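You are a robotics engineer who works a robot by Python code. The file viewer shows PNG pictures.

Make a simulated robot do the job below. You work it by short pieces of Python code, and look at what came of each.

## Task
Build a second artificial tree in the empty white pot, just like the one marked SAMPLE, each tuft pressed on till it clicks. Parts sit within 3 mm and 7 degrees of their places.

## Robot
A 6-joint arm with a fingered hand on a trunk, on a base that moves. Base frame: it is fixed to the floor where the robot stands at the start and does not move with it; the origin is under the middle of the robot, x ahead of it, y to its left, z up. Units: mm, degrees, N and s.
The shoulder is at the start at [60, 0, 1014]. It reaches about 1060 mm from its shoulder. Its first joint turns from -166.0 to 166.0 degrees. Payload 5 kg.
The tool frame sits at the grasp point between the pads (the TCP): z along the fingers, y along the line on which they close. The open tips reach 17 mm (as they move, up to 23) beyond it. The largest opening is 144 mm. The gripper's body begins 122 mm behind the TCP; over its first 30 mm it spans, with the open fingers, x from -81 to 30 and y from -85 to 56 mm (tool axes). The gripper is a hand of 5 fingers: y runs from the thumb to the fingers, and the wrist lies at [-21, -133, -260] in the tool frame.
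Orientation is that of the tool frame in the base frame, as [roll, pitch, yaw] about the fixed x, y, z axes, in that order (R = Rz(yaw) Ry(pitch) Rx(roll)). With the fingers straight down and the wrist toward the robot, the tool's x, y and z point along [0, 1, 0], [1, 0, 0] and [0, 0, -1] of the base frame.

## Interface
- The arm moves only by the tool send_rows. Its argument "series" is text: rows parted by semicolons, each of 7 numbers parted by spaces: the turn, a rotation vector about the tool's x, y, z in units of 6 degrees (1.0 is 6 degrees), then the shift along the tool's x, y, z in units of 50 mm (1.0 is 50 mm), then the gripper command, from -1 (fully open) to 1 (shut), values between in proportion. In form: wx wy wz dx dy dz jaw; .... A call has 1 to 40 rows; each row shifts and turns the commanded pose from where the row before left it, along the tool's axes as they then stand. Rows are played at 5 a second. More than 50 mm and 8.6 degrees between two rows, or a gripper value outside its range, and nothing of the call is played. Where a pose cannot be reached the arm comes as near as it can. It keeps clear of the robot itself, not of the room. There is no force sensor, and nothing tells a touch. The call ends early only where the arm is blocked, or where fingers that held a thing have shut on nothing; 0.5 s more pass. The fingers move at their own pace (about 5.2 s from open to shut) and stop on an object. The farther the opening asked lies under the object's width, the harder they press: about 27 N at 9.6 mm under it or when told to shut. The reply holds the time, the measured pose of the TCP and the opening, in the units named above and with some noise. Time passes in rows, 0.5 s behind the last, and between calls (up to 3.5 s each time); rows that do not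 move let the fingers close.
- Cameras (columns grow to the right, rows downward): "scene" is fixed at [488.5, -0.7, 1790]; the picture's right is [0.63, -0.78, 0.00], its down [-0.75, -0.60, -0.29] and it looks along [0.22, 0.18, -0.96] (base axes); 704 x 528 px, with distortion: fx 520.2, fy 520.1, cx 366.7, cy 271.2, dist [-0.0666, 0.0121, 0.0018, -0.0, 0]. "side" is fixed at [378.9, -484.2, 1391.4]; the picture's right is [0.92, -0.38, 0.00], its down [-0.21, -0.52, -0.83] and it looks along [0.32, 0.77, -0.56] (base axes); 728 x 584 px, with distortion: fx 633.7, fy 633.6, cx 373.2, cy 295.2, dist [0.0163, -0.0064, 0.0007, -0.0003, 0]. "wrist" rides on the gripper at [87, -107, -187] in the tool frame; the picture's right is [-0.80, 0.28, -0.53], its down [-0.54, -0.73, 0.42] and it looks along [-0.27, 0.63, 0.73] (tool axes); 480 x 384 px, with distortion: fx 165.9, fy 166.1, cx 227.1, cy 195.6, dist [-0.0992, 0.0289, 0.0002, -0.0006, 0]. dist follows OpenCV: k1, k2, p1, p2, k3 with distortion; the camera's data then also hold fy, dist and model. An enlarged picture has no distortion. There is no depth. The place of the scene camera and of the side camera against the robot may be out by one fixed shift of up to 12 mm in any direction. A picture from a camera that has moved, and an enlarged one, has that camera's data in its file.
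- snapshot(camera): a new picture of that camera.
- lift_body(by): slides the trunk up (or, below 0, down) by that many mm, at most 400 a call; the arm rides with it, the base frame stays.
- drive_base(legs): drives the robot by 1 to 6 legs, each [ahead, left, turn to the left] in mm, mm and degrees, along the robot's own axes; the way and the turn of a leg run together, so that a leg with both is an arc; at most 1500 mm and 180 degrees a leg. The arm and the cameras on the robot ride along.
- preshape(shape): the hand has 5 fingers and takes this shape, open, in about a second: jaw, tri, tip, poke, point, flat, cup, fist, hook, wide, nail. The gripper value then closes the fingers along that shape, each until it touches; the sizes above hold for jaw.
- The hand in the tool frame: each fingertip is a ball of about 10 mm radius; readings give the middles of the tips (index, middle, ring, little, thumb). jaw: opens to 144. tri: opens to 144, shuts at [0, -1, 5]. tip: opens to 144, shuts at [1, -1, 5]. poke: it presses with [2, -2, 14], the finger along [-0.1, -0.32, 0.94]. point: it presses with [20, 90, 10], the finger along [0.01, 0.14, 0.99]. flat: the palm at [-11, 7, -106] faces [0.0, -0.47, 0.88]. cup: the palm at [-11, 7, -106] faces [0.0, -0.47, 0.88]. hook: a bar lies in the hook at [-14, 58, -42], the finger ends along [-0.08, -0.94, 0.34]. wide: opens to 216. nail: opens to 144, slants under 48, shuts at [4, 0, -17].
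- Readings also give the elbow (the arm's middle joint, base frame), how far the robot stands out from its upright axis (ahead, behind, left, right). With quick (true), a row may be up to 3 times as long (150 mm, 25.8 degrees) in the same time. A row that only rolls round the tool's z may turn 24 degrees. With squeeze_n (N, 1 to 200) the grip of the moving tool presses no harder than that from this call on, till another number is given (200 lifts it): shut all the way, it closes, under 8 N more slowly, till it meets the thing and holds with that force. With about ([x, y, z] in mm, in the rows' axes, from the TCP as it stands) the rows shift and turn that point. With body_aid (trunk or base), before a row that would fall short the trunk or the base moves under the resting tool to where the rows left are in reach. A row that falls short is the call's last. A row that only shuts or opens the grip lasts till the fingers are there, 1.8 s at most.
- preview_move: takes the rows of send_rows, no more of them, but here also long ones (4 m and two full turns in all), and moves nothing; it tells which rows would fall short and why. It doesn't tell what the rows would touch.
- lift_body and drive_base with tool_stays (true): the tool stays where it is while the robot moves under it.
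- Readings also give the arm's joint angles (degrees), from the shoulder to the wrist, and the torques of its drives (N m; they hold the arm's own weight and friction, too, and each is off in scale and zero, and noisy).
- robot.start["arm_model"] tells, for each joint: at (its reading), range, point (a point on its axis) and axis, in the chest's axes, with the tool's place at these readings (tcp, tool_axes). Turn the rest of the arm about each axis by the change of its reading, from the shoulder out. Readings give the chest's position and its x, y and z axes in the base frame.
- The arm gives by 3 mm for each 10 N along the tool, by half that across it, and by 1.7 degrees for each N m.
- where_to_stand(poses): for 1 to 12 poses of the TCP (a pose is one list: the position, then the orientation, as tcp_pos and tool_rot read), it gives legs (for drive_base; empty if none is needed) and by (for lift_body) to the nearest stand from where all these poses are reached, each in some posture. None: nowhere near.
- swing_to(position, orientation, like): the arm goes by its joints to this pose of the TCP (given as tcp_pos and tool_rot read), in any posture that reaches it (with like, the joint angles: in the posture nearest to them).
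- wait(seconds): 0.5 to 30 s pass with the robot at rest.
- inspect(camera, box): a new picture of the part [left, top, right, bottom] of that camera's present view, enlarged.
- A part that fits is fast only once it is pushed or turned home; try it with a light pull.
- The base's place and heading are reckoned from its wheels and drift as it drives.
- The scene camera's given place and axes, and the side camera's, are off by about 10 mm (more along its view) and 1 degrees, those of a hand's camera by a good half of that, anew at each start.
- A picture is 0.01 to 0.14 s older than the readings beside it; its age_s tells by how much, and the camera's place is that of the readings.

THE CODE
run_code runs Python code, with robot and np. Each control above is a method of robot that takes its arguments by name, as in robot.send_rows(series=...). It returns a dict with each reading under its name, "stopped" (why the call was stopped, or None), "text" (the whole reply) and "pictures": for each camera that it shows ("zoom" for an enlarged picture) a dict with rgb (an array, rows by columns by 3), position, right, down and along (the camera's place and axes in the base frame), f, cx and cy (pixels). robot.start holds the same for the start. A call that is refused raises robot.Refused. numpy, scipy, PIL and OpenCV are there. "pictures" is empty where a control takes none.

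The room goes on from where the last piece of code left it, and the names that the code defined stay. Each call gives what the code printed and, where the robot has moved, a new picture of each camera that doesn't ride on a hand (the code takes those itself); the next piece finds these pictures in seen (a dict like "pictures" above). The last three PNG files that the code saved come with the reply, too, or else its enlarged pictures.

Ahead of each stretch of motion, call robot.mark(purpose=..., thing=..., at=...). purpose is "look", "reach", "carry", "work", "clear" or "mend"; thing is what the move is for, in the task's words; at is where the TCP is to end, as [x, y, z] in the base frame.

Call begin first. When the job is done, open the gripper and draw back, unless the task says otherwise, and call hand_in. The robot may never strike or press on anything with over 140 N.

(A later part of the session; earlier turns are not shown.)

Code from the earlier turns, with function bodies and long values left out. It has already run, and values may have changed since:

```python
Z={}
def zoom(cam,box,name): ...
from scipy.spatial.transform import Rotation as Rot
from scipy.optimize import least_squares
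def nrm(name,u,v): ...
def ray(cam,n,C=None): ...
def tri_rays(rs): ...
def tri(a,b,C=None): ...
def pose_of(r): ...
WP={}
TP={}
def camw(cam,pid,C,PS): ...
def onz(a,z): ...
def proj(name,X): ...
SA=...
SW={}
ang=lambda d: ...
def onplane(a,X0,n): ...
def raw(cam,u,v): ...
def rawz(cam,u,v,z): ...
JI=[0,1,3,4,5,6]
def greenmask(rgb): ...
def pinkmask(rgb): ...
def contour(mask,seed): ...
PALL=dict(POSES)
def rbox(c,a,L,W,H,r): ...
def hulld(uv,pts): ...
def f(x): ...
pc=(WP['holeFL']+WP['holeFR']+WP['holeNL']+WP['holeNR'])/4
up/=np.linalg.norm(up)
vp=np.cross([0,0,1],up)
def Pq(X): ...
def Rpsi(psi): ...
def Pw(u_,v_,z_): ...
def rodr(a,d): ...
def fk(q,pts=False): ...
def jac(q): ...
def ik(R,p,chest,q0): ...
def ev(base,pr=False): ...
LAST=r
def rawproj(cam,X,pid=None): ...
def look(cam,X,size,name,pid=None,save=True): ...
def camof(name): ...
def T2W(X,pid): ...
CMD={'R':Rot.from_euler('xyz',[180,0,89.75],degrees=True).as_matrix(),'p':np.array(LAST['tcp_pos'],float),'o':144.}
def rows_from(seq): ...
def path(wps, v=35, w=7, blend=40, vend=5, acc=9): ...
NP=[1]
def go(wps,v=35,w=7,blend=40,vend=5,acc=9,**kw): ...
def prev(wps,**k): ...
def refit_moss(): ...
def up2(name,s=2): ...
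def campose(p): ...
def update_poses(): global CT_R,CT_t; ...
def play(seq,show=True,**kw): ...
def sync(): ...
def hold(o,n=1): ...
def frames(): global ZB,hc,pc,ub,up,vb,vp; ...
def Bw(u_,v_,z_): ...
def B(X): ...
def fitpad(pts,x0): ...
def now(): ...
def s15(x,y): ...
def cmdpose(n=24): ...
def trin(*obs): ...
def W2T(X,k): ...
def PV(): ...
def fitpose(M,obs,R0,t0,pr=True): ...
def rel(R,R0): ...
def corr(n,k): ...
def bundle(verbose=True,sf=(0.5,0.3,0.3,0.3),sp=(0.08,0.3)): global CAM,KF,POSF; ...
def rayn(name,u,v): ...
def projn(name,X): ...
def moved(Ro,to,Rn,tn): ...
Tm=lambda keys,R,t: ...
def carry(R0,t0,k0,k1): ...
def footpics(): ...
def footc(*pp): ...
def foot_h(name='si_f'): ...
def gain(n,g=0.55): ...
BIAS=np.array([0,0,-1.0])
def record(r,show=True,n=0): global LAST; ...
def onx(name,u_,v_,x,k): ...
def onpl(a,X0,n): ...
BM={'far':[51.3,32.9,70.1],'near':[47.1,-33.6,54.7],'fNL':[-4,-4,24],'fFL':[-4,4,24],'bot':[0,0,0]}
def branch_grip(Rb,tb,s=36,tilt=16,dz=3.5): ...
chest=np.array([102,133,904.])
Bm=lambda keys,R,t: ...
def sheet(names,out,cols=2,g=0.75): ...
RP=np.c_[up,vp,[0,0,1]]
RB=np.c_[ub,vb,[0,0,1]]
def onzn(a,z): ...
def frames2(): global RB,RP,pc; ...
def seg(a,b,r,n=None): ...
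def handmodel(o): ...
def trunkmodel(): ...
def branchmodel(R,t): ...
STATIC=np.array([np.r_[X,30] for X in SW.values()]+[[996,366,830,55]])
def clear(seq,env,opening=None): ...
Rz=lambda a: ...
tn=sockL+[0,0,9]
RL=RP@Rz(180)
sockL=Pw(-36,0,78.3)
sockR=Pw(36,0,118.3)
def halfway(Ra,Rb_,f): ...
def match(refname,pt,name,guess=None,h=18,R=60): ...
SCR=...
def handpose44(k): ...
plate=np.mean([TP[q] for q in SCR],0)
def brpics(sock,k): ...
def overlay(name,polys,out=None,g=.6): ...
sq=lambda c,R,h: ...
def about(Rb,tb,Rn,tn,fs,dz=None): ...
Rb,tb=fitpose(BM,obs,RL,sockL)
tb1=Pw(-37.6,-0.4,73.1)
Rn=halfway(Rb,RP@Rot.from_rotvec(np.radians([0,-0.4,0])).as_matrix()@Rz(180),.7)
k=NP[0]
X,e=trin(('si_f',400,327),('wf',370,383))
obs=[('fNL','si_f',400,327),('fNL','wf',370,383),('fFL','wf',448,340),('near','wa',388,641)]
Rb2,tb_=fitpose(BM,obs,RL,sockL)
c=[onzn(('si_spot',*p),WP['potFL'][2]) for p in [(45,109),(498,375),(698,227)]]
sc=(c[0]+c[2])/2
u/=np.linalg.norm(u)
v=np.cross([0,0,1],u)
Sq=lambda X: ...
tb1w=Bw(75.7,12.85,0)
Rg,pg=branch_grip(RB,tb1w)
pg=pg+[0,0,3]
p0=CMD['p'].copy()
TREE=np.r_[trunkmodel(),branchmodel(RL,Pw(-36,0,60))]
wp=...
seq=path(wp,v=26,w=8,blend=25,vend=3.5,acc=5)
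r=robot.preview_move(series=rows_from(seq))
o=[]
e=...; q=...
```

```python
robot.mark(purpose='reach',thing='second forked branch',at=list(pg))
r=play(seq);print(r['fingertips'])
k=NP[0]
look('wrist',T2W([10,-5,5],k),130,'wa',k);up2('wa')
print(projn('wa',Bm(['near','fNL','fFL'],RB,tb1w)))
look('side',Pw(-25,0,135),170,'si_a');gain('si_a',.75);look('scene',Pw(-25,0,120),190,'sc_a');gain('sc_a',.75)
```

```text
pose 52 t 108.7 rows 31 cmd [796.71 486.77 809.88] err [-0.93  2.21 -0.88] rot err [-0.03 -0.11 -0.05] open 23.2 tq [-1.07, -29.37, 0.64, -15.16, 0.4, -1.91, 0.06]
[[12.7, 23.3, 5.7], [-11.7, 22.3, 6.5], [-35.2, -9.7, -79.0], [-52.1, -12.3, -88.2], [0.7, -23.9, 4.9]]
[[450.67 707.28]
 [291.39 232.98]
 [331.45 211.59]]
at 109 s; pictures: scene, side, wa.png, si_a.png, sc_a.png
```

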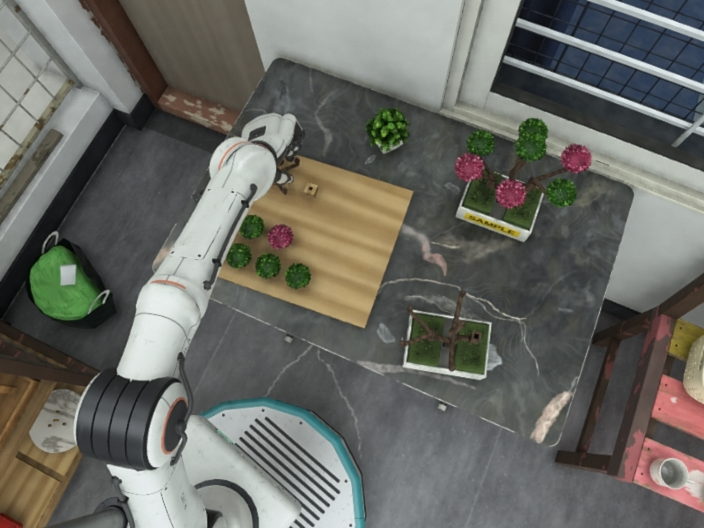

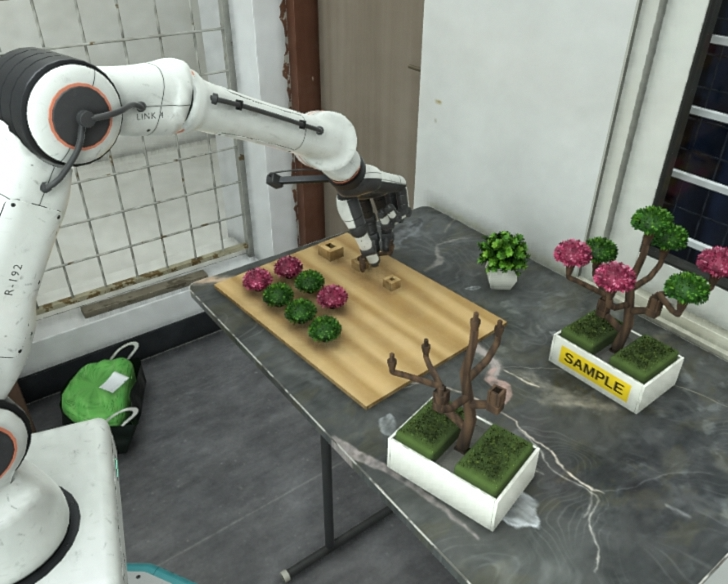

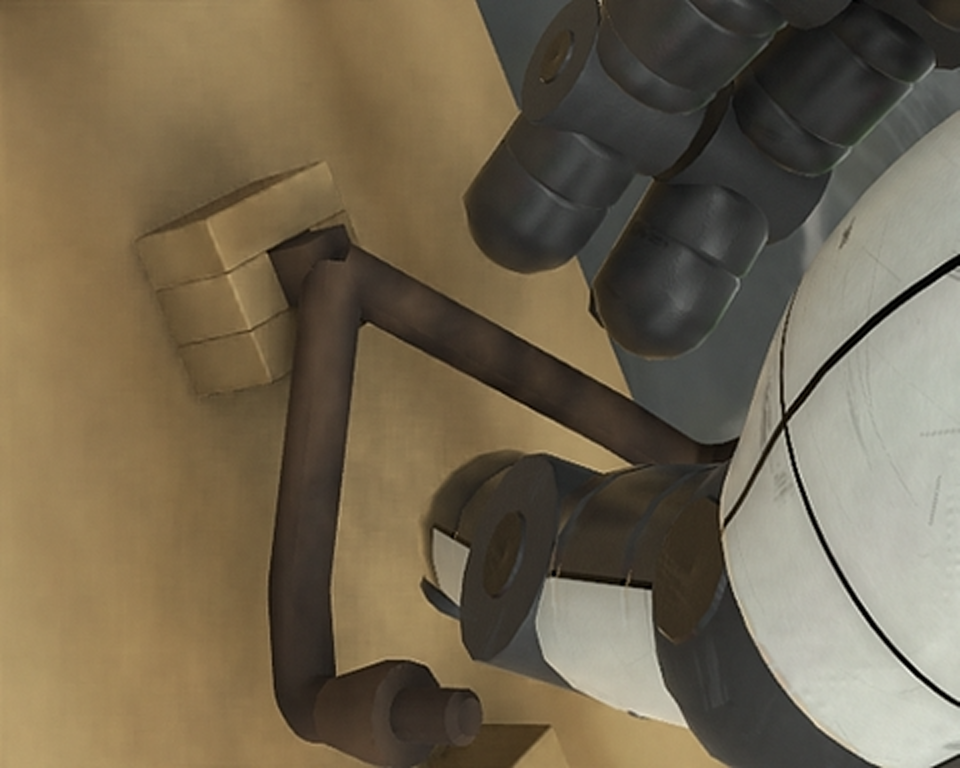

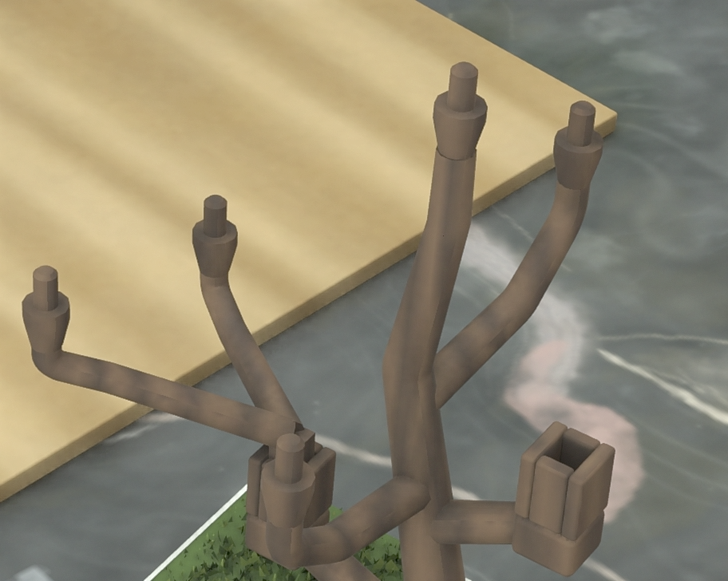

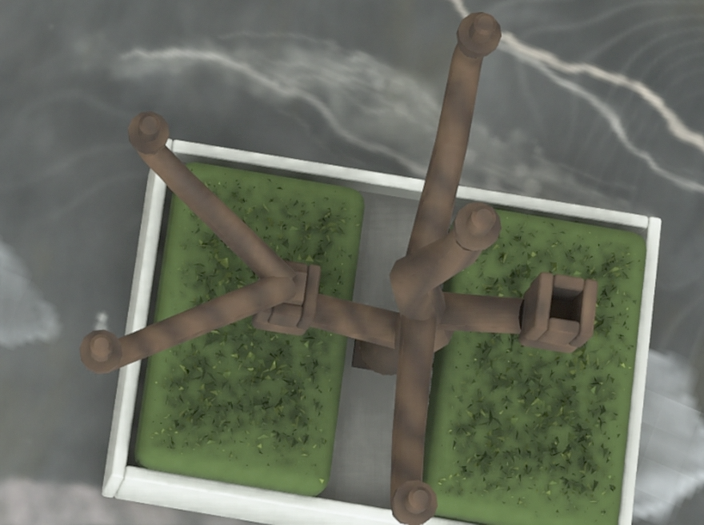

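```python
for nm,a,b in[('top',(483,221),(464.5,71)),('back',(483.5,26),(583,108)),('front',(419,498),(290,444)),('sockR',(567,306),(571.5,452)),('Lfar',(100.5,346),(45,273)),('Lnear',(149,126),(215,202))]:
    X,e=trin(('sc_a',*a),('si_a',*b));print(nm,Pq(X),round(e,2))
    if nm=='sockR': sR=X
p=CMD['p']-1.8*CMD['R'][:,1]+[0,0,.4]
r=play([(CMD['R'],p,17),(CMD['R'],p,0)],squeeze_n=10);print(r['fingertips'])
k=NP[0];look('wrist',T2W([10,-5,5],k),130,'wa',k);up2('wa')
Rr,pr_=branch_grip(RP,np.r_[sR[:2],sockR[2]+6]);pr_=pr_+[0,0,2]
p0=CMD['p']
wp=[(p0+[0,0,50],None,None),([835,200,1000],Rr,None),(Pw(62,95,225),None,None),(pr_+[0,0,28],None,None),(pr_,None,None)]
seq=path(wp,v=30,w=7.5,blend=25,vend=3,acc=5);print(len(seq))
print([c[0] for c in clear(seq,np.r_[TREE,STATIC],5)])
def heldclear(seq,model,env):
    out=[]
    for R,p,o in seq:
        X=model[:,:3]@R.T+p+BIAS;out.append(round((np.linalg.norm(X[:,None]-env[None,:,:3],axis=2)-model[:,3:4]-env[None,:,3]).min()))
    return out
Hm=np.r_[branchmodel(RB,tb1w),[np.r_[tb1w+[0,0,z],5] for z in(4,10,16)]];Hm[:,:3]=(Hm[:,:3]-CMD['p']-BIAS)@CMD['R']
print(heldclear(seq,Hm,np.r_[TREE,STATIC]))
print(robot.preview_move(series=rows_from(seq))['text'][:40])
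```

```text
top [ -4.03  -1.25 207.37] 0.46
back [ -3.23  61.06 163.37] 0.5
front [ -3.32 -62.38 142.84] 0.01
sockR [ 33.98  -0.88 118.92] 0.6
Lfar [-90.31 -33.81 128.11] 0.22
Lnear [-85.24  31.94 112.97] 0.26
pose 53 t 111.1 rows 2 cmd [795.6  485.36 810.28] err [-1.6   2.44 -0.9 ] rot err [ 0.   -0.13 -0.07] open 3.5 tq [-0.97, -29.65, 0.56, -14.55, 0.21, -1.67, -0.05]
[[12.9, 11.3, 6.2], [-12.4, 11.0, 5.2], [-35.5, -8.2, -91.9], [-51.8, -7.4, -98.9], [0.3, -13.3, 3.8]]
29
[132, 135, 141, 144, 140, 130, 123, 120, 122, 128, 138, 133, 118, 103, 93, 88, 90, 93, 75, 65, 65, 63, 56, 47, 41, 31, 27, 26, 25]
[147, 147, 147, 144, 136, 127, 123, 122, 126, 135, 147, 127, 110, 97, 89, 88, 80, 58, 42, 41, 34, 29, 28, 35, 25, 22, 14, 6, 2]
every row is in reach
fingertips at the
at 111 s; pictures: scene, side, wa.png
```

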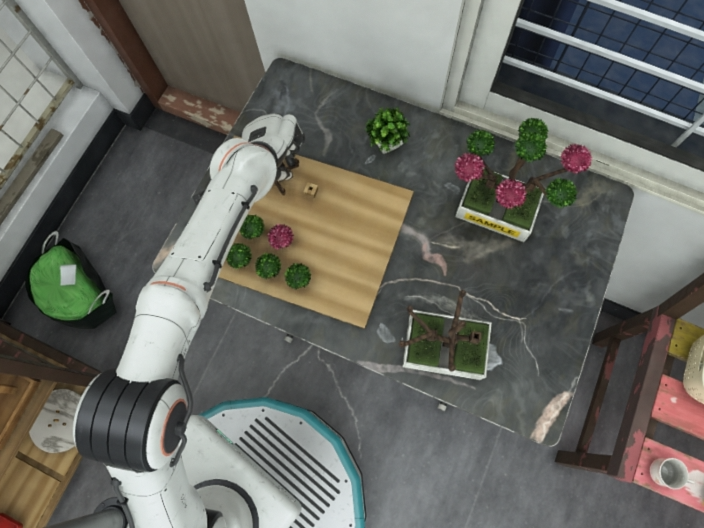

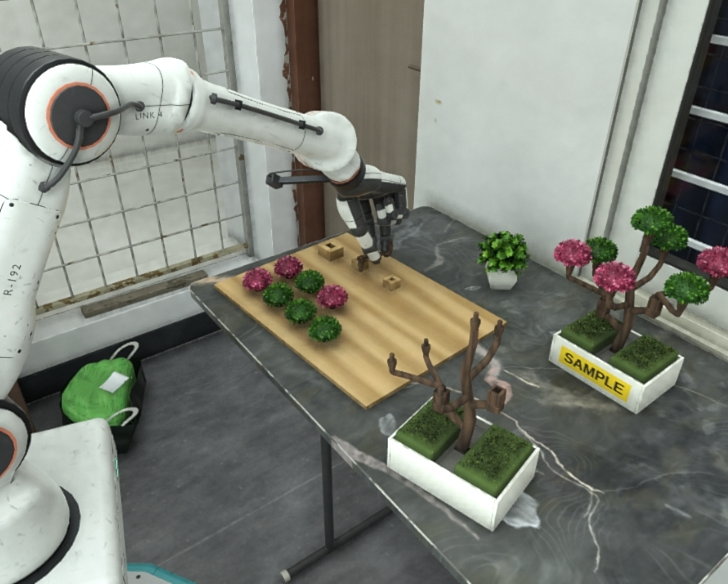

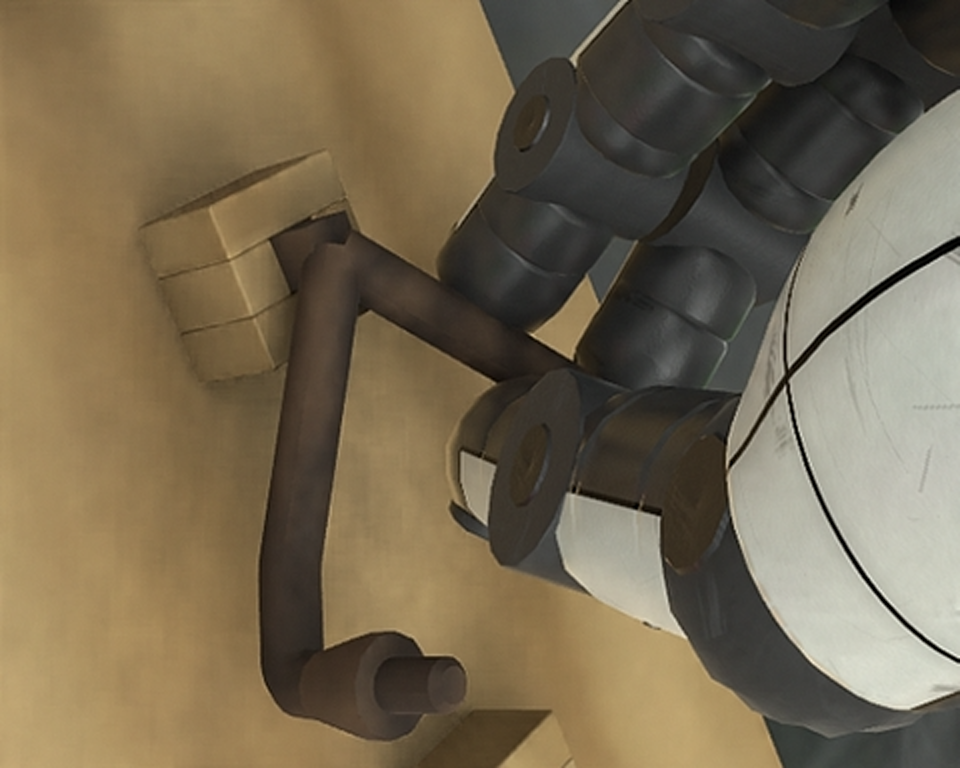

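```python
robot.mark(purpose='carry',thing='second forked branch to the right socket',at=list(pr_+[0,0,-24]))
r=play(seq+[seq[-1]]);print(r['fingertips'],r['joint angles'])
k=NP[0]
brpics(sockR,k)
look('side',sockR+25*up+[0,0,35],140,'si_b',save=False);look('scene',T2W(plate,k),90,'sc_pl',save=False);look('scene',sockR+20*up+[0,0,20],140,'sc_b',save=False)
sheet(['si_f','si_b','sc_pl','sc_b'],'sheet',g=.7)
print(projn('sc_pl',[T2W(TP[s_],k) for s_ in SCR]).ravel())
tn=np.r_[sR[:2],sockR[2]+6]
for n in('si_f','wf'): print(n,projn(n,Bm(['fNL','fFL','bNL','bNR','bFR','bFL'],RP,tn)).round().tolist())
```

```text
pose 54 t 112.7 rows 0 cmd [752.84 -49.86 966.31] err [ 45.79 501.72 -91.16] rot err [-0.26  0.1  -8.88] open 0.2 tq [-1.36, -28.56, 0.49, -15.86, 0.49, -1.77, 0.03]
Traceback (most recent call last):
  File "code93", line 3, in <module>
    r=play(seq+[seq[-1]]);print(r['fingertips'],r['joint angles'])
  File "code23", line 23, in play
    if r['stopped']: record(r);raise RuntimeError('STOPPED '+r['text'])
                               ^^^^^^^^^^^^^^^^^^^^^^^^^^^^^^^^^^^^^^^^
RuntimeError: STOPPED time: 112.7
tcp_pos: [798.4, 451.8, 874.9]
tool_rot: [-179.8, 16.0, 143.3]
opening: 0.2
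shape: tri
fingertips: [[11.7, 4.9, 4.5], [-12.8, 3.8, 4.8], [-35.1, -9.8, -82.1], [-50.3, -10.8, -92.6], [0.1, -6.8, 3.1]]
joint angles: [-25.4, 21.5, 0.0, 86.1, -0.7, 38.4, -49.2]
joint torques: [-1.36, -28.56, 0.49, -15.86, 0.49, -1.77, 0.03]
elbow: [307.5, 202.4, 1218.9]
joints allow a turn about the tool's z of: [10.0, -70.0]
trunk travel left (down, up): [-314.0, 276.0]
robot x, y, heading: [99.4, 132.2, -0.2]
stands out: [759.0, 319.0, 401.0, 319.0]
chest position: [103.9, 134.4, 903.7]
chest axes: [[1.0, -0.0034, -0.0012], [0.0034, 1.0, -0.0012], [0.0012, 0.0012, 1.0]]
stopped in row 6: the held thing left the tool; the commanded pose is now the measured one
at 113 s; pictures: scene, side
```

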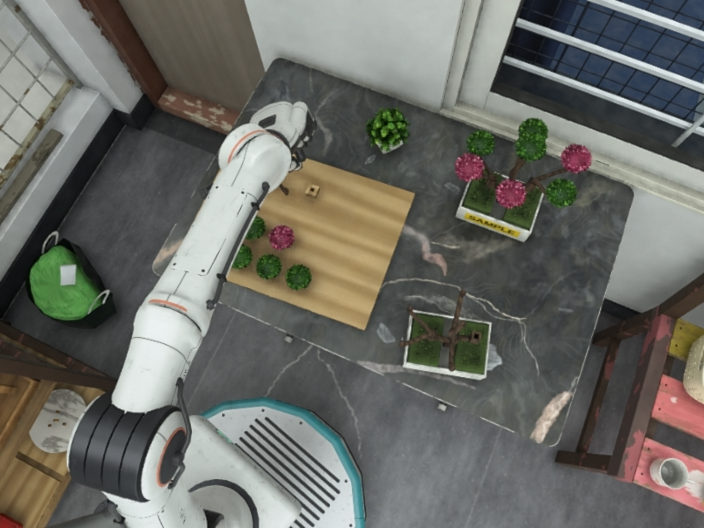

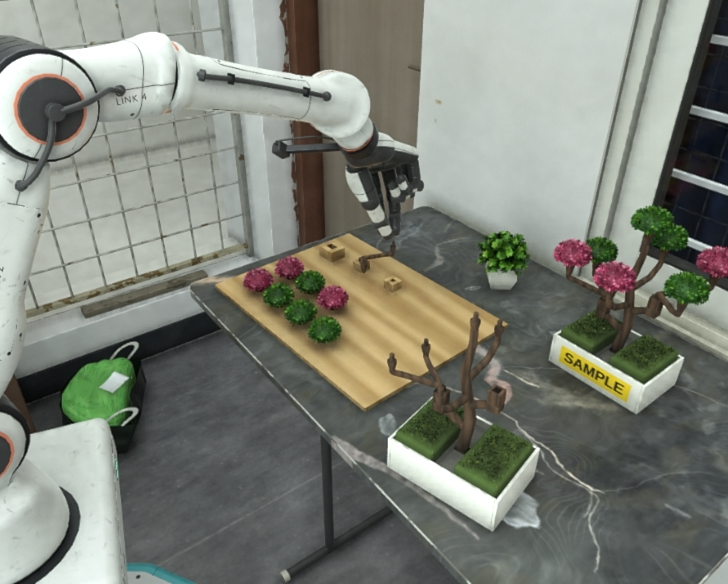

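```python
CMD['o']=0
R,t,e=cmdpose();print(t,e);CMD['R']=R;CMD['p']=t;k=NP[0];PALL[k]=(R,t+BIAS)
look('side',Bw(100,12,35),110,'si_b');gain('si_b',.75)
look('wrist',Bw(95,12,30),150,'wa',k);up2('wa');gain('wa',.75)
look('side',Bw(115,-150,20),290,'si_a');look('scene',Bw(110,5,35),130,'sc_b',save=False)
print(projn('si_b',Bm(['far','near','fNL'],RB,tb1w)),projn('wa',Bm(['far','near','fNL','fFL'],RB,tb1w)))
```

```text
[798.94 452.24 874.83] 0.5393989622412692
[[636.96  83.96]
 [277.82 308.91]
 [204.96 290.58]] [[864.3  449.36]
 [478.73 614.41]
 [408.   261.25]
 [447.98 247.81]]
at 113 s; pictures: scene, side, si_b.png, wa.png, si_a.png
```

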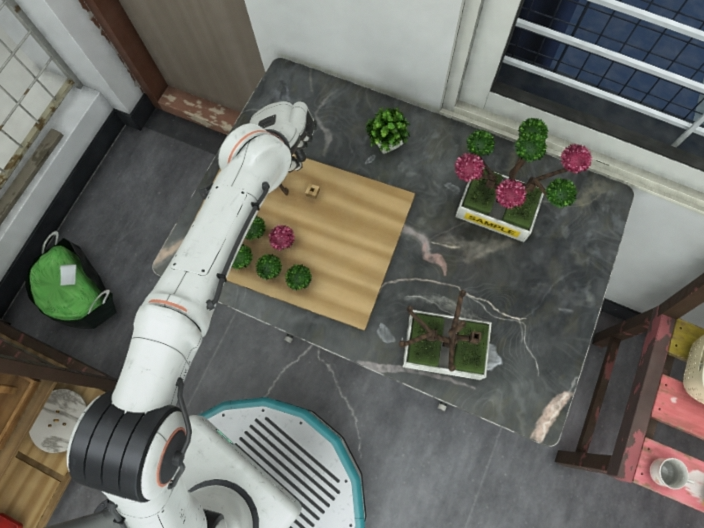

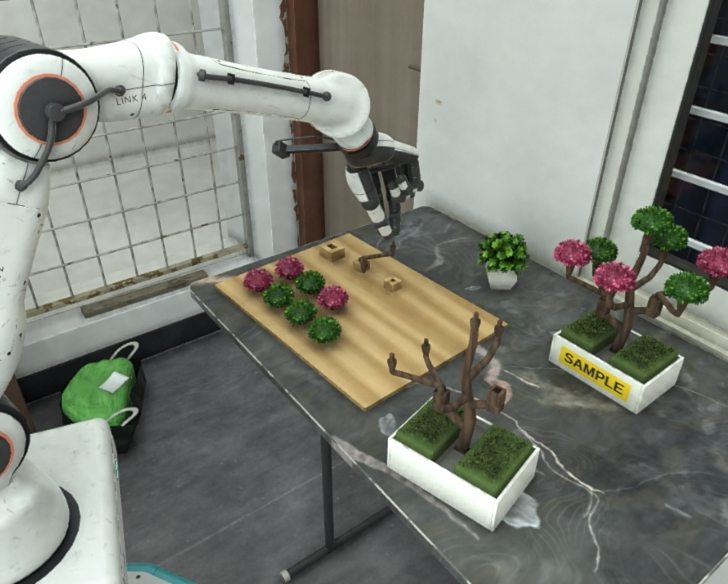

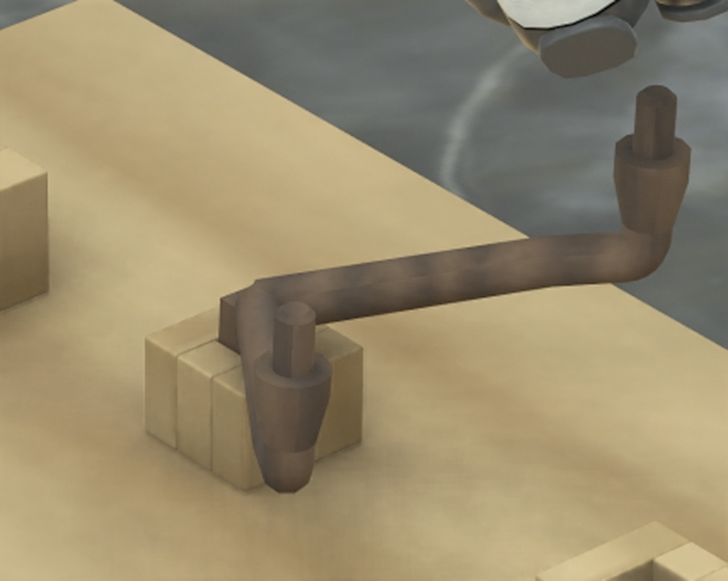

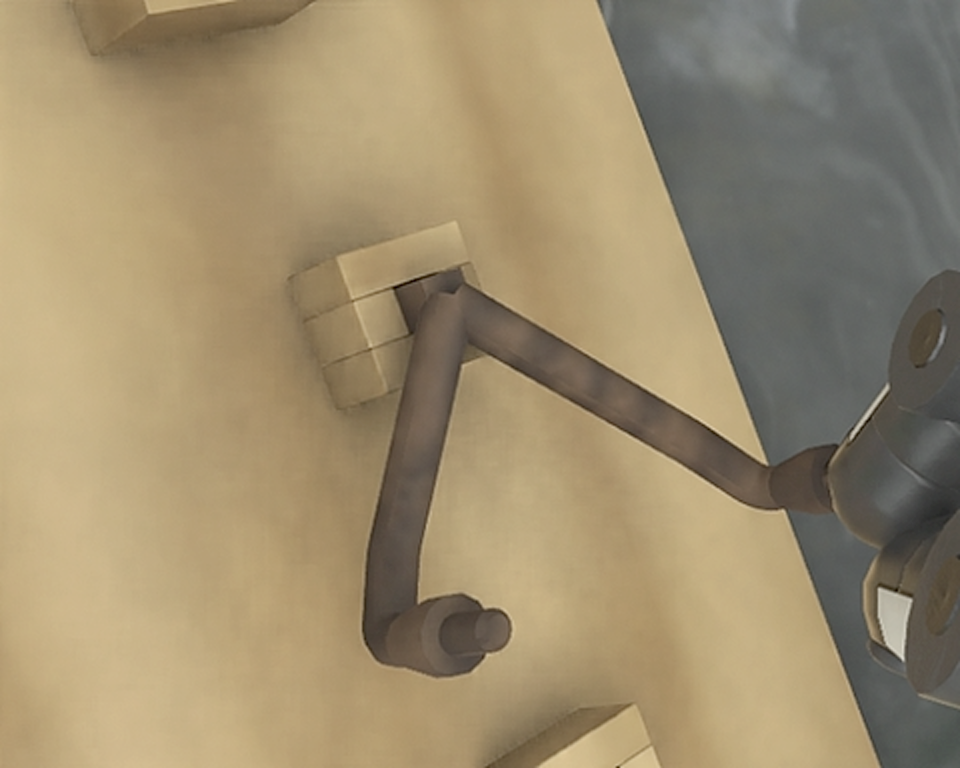

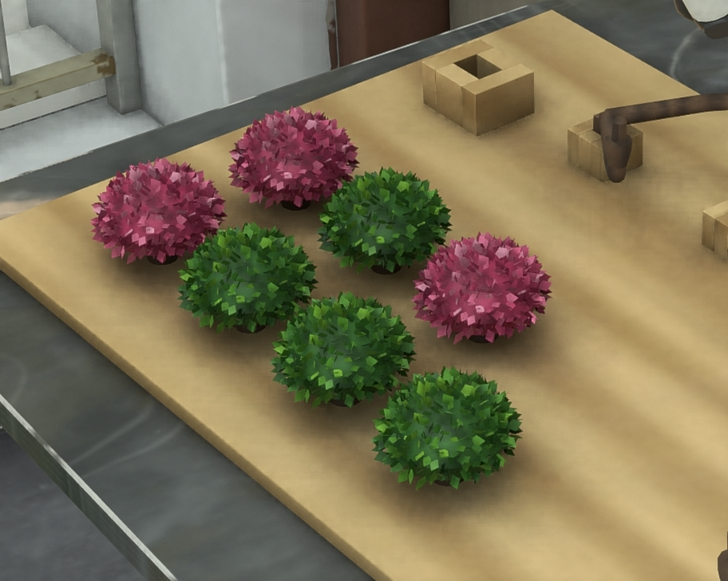

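```python
obs=[('far','si_b',656.5,96),('near','si_b',293.5,313),('fNL','si_b',220,299),('cfar','si_b',653,150),('cnear','si_b',293,367),('near','wa',493,629),('fFL','wa',460,268),('fNL','wa',421,281)]
Rb,tb=fitpose(BM,obs,RB,tb1w);print(B(tb),rel(Rb,RB))
hz=ZB+16.8
c1=onzn(('si_b',145,337),hz);c2=onzn(('si_b',363,349),hz);print(B((c1+c2)/2),B(c1),B(c2))
c1=onzn(('wa',335,259),hz);c2=onzn(('wa',456,221),hz);print(B(c1),B(c2))
```

```text
res [('far', 'si_b', 0.19), ('near', 'si_b', 0.11), ('fNL', 'si_b', 0.49), ('cfar', 'si_b', 0.34), ('cnear', 'si_b', 0.12), ('near', 'wa', 0.43), ('fFL', 'wa', 0.35), ('fNL', 'wa', 0.41)]
[79.32 13.1  -0.25] [-0.96 -0.26 -0.85]
[79.23 12.27 16.8 ] [67.06  0.74 16.8 ] [91.4 23.8 16.8]
[67.25  1.16 16.8 ] [67.41 25.26 16.8 ]
at 113 s; pictures: none, as the robot has not moved
```

```python
tb1w=Bw(79.3,12.9,0);RB1=RB@Rz(-0.8)
Rg,pg=branch_grip(RB1,tb1w,s=34.5);pg=pg+[0,0,2.8]-1.3*Rg[:,1]
robot.mark(purpose='mend',thing='second forked branch',at=list(pg))
seq=path([(pg+[0,0,58],Rg,26),(pg,None,None)],v=16,blend=18,vend=3.5,acc=4)
print([c[0] for c in clear(seq,branchmodel(RB1,tb1w))])
r=play(seq);print(r['fingertips'])
k=NP[0];look('wrist',T2W([10,-5,5],k),130,'wa',k);up2('wa')
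def tproj(name,X): return projn(name,np.atleast_2d(X)@PV()[Z[name]['pid']][0].T+PV()[Z[name]['pid']][1])
print(projn('wa',Bm(['near','fNL','fFL'],RB1,tb1w)))
```

```text
[22, 22, 22, 19, 14, 10, 9, 8, 7]
pose 55 t 114.8 rows 9 cmd [795.65 482.94 809.14] err [-0.41  0.1   0.94] rot err [-0.3   0.21 -0.  ] open 27.2 tq [-1.25, -30.31, 0.34, -14.71, 0.36, -1.99, -0.02]
[[12.4, 23.1, 5.9], [-12.2, 23.7, 5.0], [-34.8, -9.7, -78.1], [-51.9, -11.8, -88.2], [-0.3, -24.3, 3.9]]
[[467.63 701.82]
 [306.15 230.65]
 [345.63 209.42]]
at 115 s; pictures: scene, side, wa.png
```

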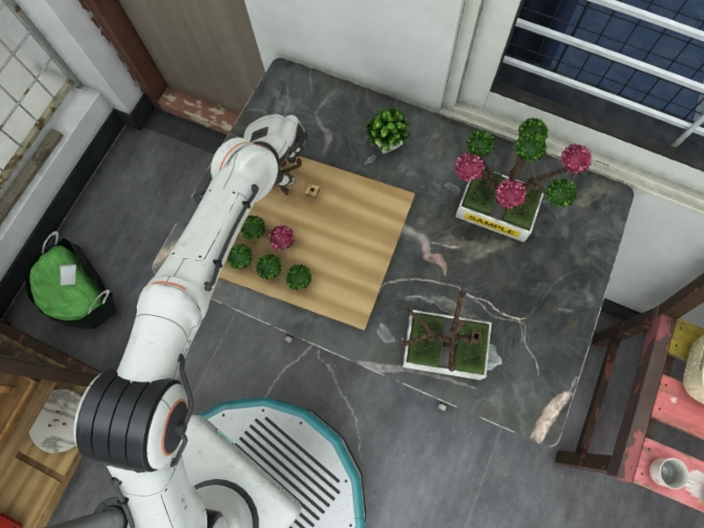

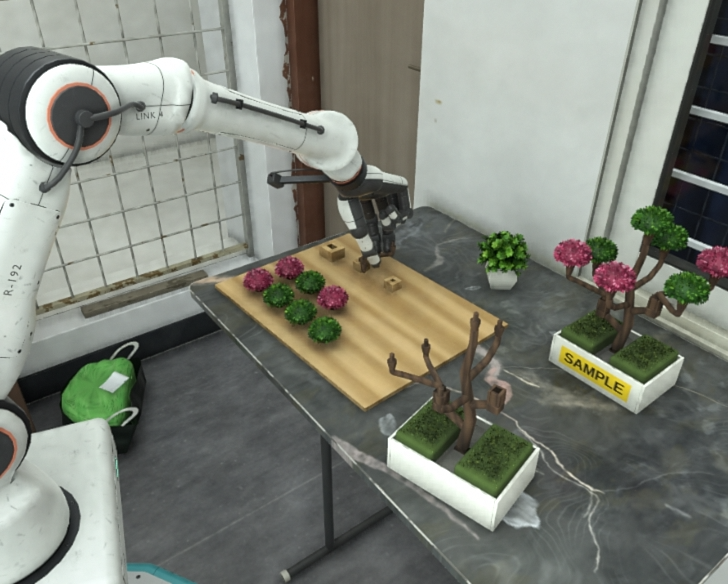

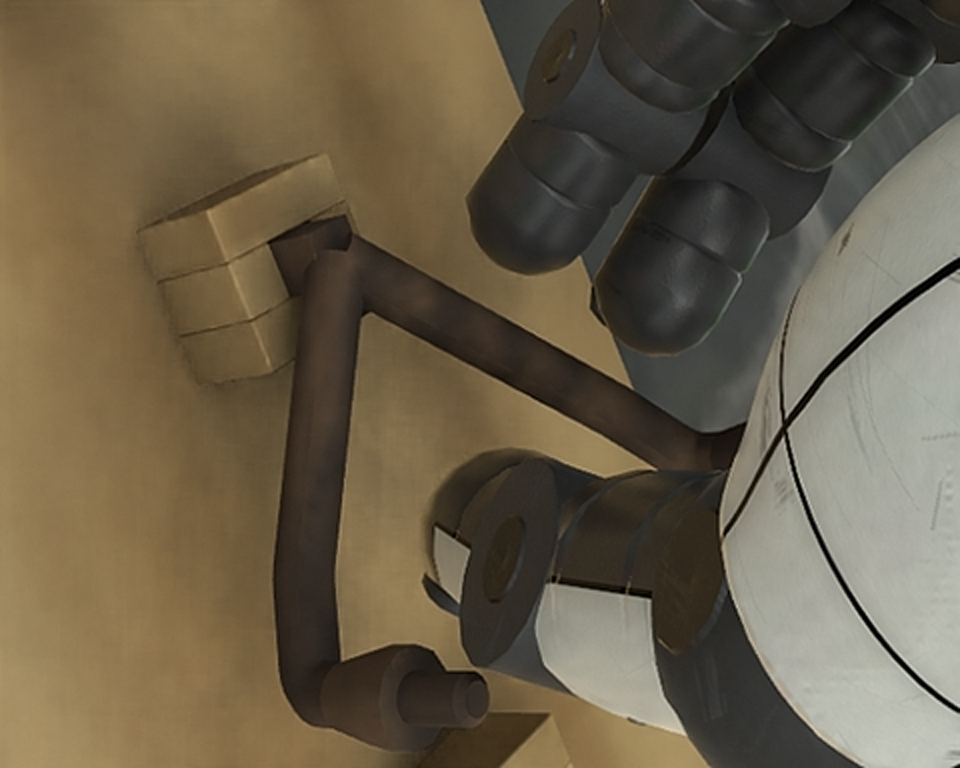

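```python
p=CMD['p']+[0,0,-1.0]
r=play([(CMD['R'],p,16),(CMD['R'],p,0)],squeeze_n=8);print(r['fingertips'])
k=NP[0];look('wrist',T2W([10,-5,5],k),130,'wa',k);up2('wa');gain('wa',.75)
look('side',Bw(100,12,35),110,'si_b');gain('si_b',.75)
```

```text
pose 56 t 116.7 rows 2 cmd [795.65 482.94 808.14] err [-0.78  0.56  1.12] rot err [-0.16  0.15  0.06] open 4.3 tq [-0.64, -29.59, 0.4, -13.67, 0.08, -1.5, -0.01]
[[12.9, 11.6, 6.3], [-11.7, 10.2, 5.3], [-34.8, -10.1, -85.6], [-50.5, -10.2, -94.5], [-0.4, -14.3, 3.7]]
at 117 s; pictures: scene, side, wa.png, si_b.png
```

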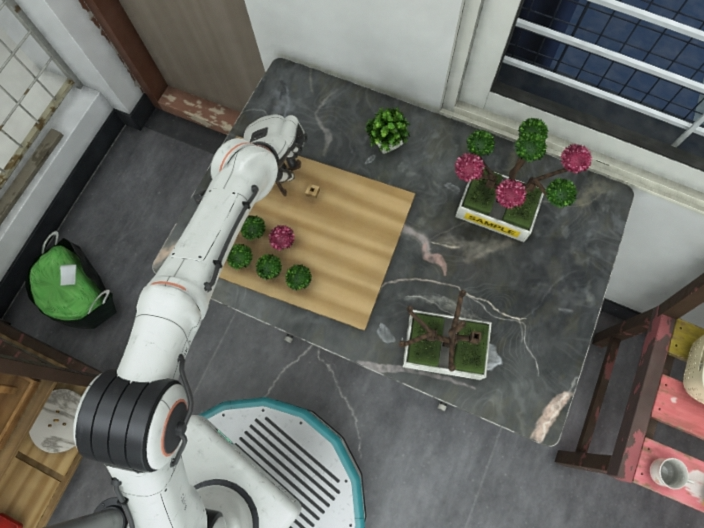

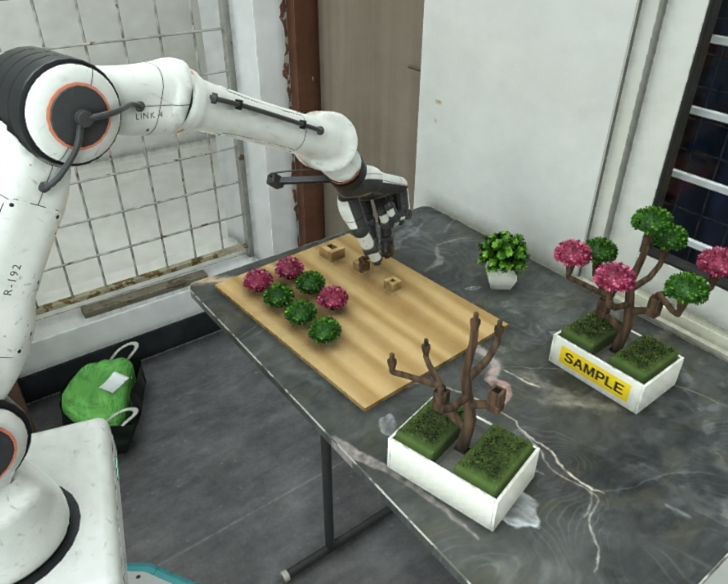

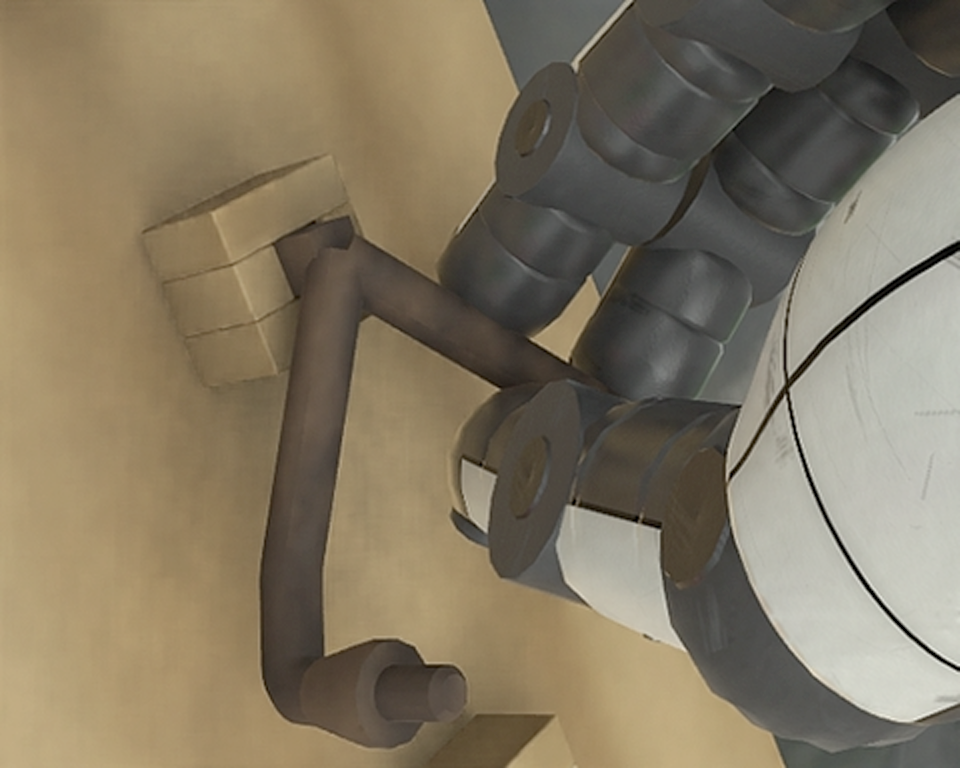

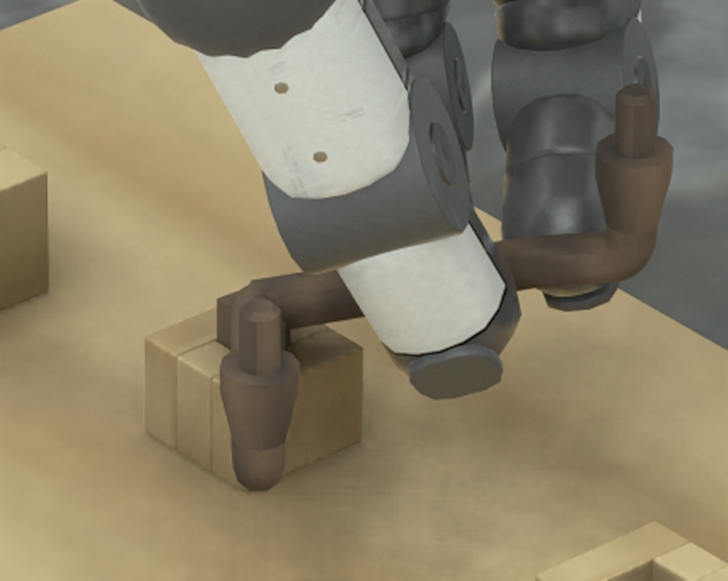

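```python
def fixwrist(k,obs):
    R,t=PALL[k]
    def f(x):
        POSF[k]=(R,t+x);return np.r_[np.concatenate([(projn(n,X)[0]-p_)/7 for n,X,p_ in obs]),x*.15]
    s=least_squares(f,np.zeros(3));f(s.x);print('hand vs cmd',POSF[k][1]-CMD['p'],s.fun.round(2))
fixwrist(k,[('wa',Bw(67.2,0.9,16.8),(212,212)),('wa',Bw(67.3,25,16.8),(331,154))])
obs=[('far','si_b',637,95),('near','si_b',259,309),('fNL','si_b',217,300),('cfar','si_b',635,151),('cnear','si_b',260,364),('near','wa',449,693),('fFL','wa',349,215)]
Rb,tb=fitpose(BM,obs,RB,tb1w);print(B(tb),rel(Rb,RB),B(tb+Rb@[0,0,17]))
```

```text
hand vs cmd [-0.32  0.81 -0.13] [-0.11  0.23  0.12 -0.27 -0.05  0.12  0.13]
res [('far', 'si_b', 0.08), ('near', 'si_b', 0.14), ('fNL', 'si_b', 0.22), ('cfar', 'si_b', 0.25), ('cnear', 'si_b', 0.14), ('near', 'wa', 0.24), ('fFL', 'wa', 0.38)]
[79.51 12.79 -0.37] [-0.06 -1.67 -4.29] [79.02 12.83 16.62]
at 117 s; pictures: none, as the robot has not moved
```

```python
robot.mark(purpose='carry',thing='second forked branch to the right socket',at=list(pr_+[0,0,-24]))
c0=tb+Rb@[0,0,8]
Rn=RB@Rot.from_rotvec(np.radians([0,0.5,0.1])).as_matrix()
r=play(about(Rb,c0,Rn,Bw(79.3,12.9,7.7),(.5,1,1,1),(0.3,1,3.5,7)));print(r['fingertips'])
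k=NP[0];look('wrist',T2W([10,-5,5],k),130,'wa',k);up2('wa');gain('wa',.75)
look('side',Bw(100,12,40),110,'si_b');gain('si_b',.75)
print(projn('si_b',Bm(['far','near','fNL'],RB,Bw(79.3,12.9,6.7))))
```

```text
pose 57 t 118.0 rows 4 cmd [797.7  483.77 814.17] err [-1.69  0.36  0.31] rot err [-0.2   0.14 -0.07] open 4.3 tq [-1.3, -28.94, 0.55, -14.93, 0.5, -1.6, 0.04]
[[12.9, 11.6, 6.3], [-11.7, 10.2, 5.3], [-35.4, -5.1, -93.6], [-52.2, -8.6, -100.3], [-0.4, -14.3, 3.7]]
[[650.83  86.9 ]
 [295.54 308.98]
 [222.51 292.47]]
at 118 s; pictures: scene, side, wa.png, si_b.png
```

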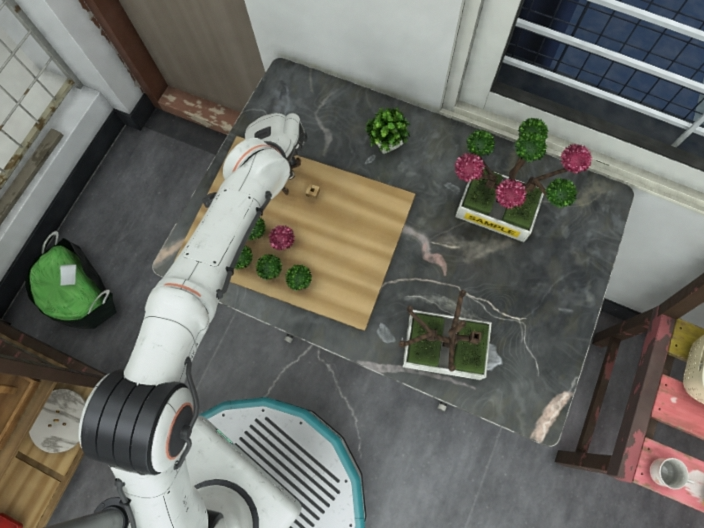

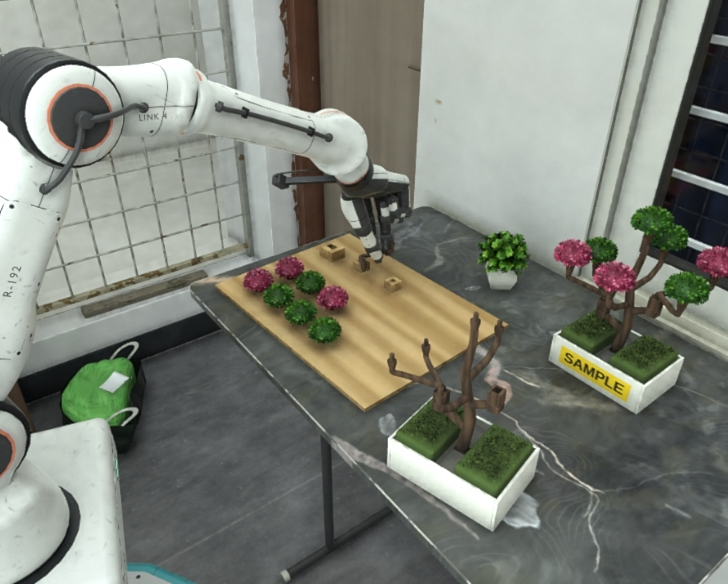

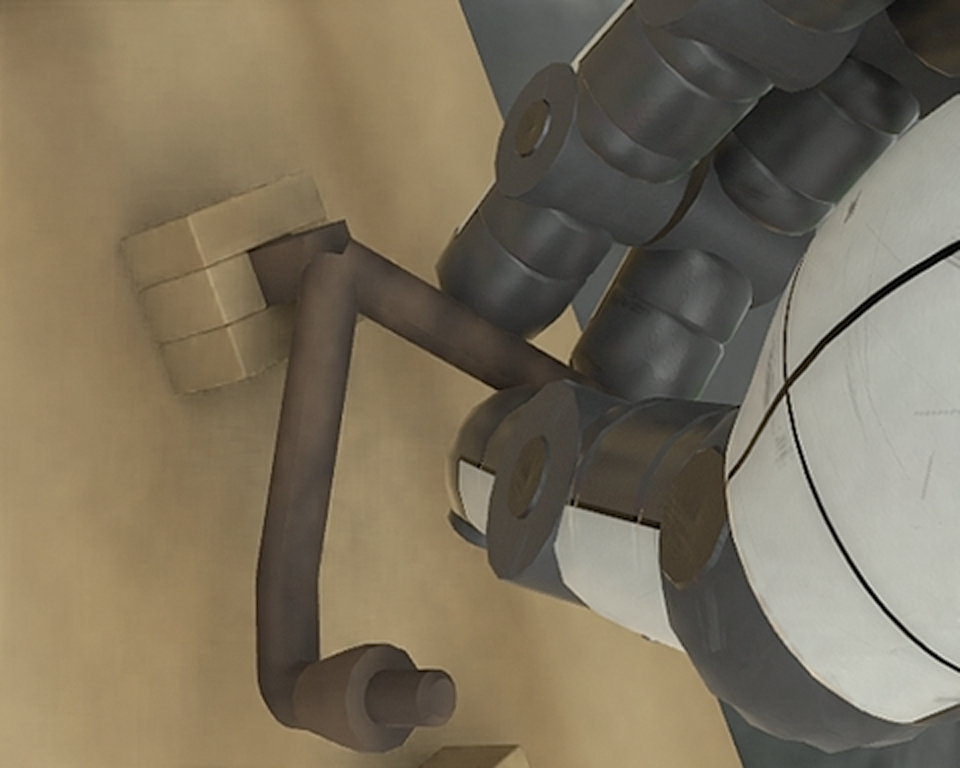

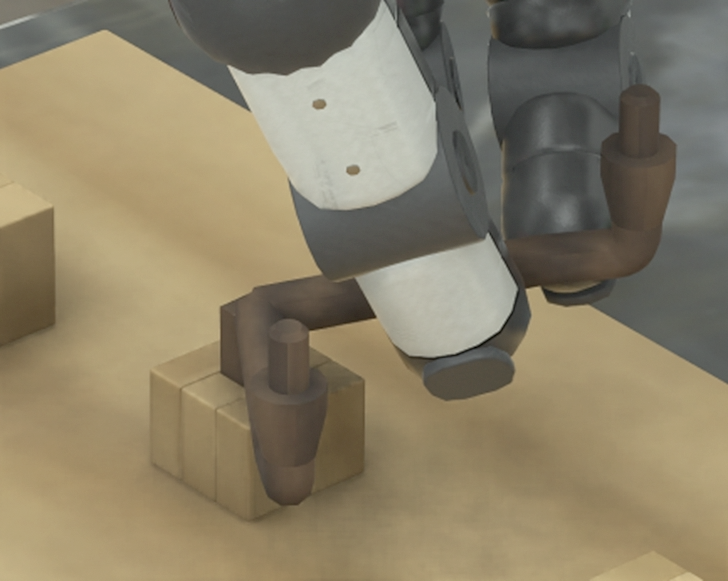

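```python
fixwrist(k,[('wa',Bw(67.2,0.9,16.8),(188,216)),('wa',Bw(67.3,25,16.8),(311,172))])
obs=[('far','si_b',641,95),('near','si_b',289,330),('fNL','si_b',220,306),('cfar','si_b',639,150),('cnear','si_b',289,384),('near','wa',437,697),('fFL','wa',344,220)]
Rb,tb=fitpose(BM,obs,RB,tb1w);print(B(tb),rel(Rb,RB),B(tb+Rb@[0,0,12]))
c0=tb+Rb@[0,0,6];c1=Bw(79.5,13.2,B(c0)[2])
Rn=RB@Rot.from_rotvec(np.radians([-0.5,0.8,-0.3])).as_matrix()
r=play(about(Rb,c0,Rn,c1,(.6,1,1,1),(1.5,5,9.5,15)));print(r['fingertips'])
k=NP[0];look('wrist',T2W([10,-5,5],k),130,'wa',k);up2('wa');gain('wa',.75)
look('side',Bw(100,12,50),110,'si_b');gain('si_b',.75)
```

```text
hand vs cmd [-1.15  1.42 -0.62] [-0.09  0.32  0.08 -0.38 -0.17  0.21  0.06]
res [('far', 'si_b', 0.14), ('near', 'si_b', 0.09), ('fNL', 'si_b', 0.11), ('cfar', 'si_b', 0.35), ('cnear', 'si_b', 0.27), ('near', 'wa', 0.49), ('fFL', 'wa', 0.31)]
[79.19 13.44  4.45] [ 1.8  -0.18  0.03] [79.16 13.07 16.44]
pose 58 t 119.1 rows 4 cmd [799.17 483.2  827.96] err [-1.56  1.24 -0.69] rot err [-0.25  0.27  0.25] open 4.7 tq [-1.09, -30.03, 0.65, -15.37, 0.69, -1.48, 0.05]
[[11.6, 9.5, 6.2], [-11.7, 10.2, 5.3], [-35.4, -5.1, -93.6], [-52.2, -8.6, -100.3], [-1.2, -14.6, 4.6]]
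at 119 s; pictures: scene, side, wa.png, si_b.png
```

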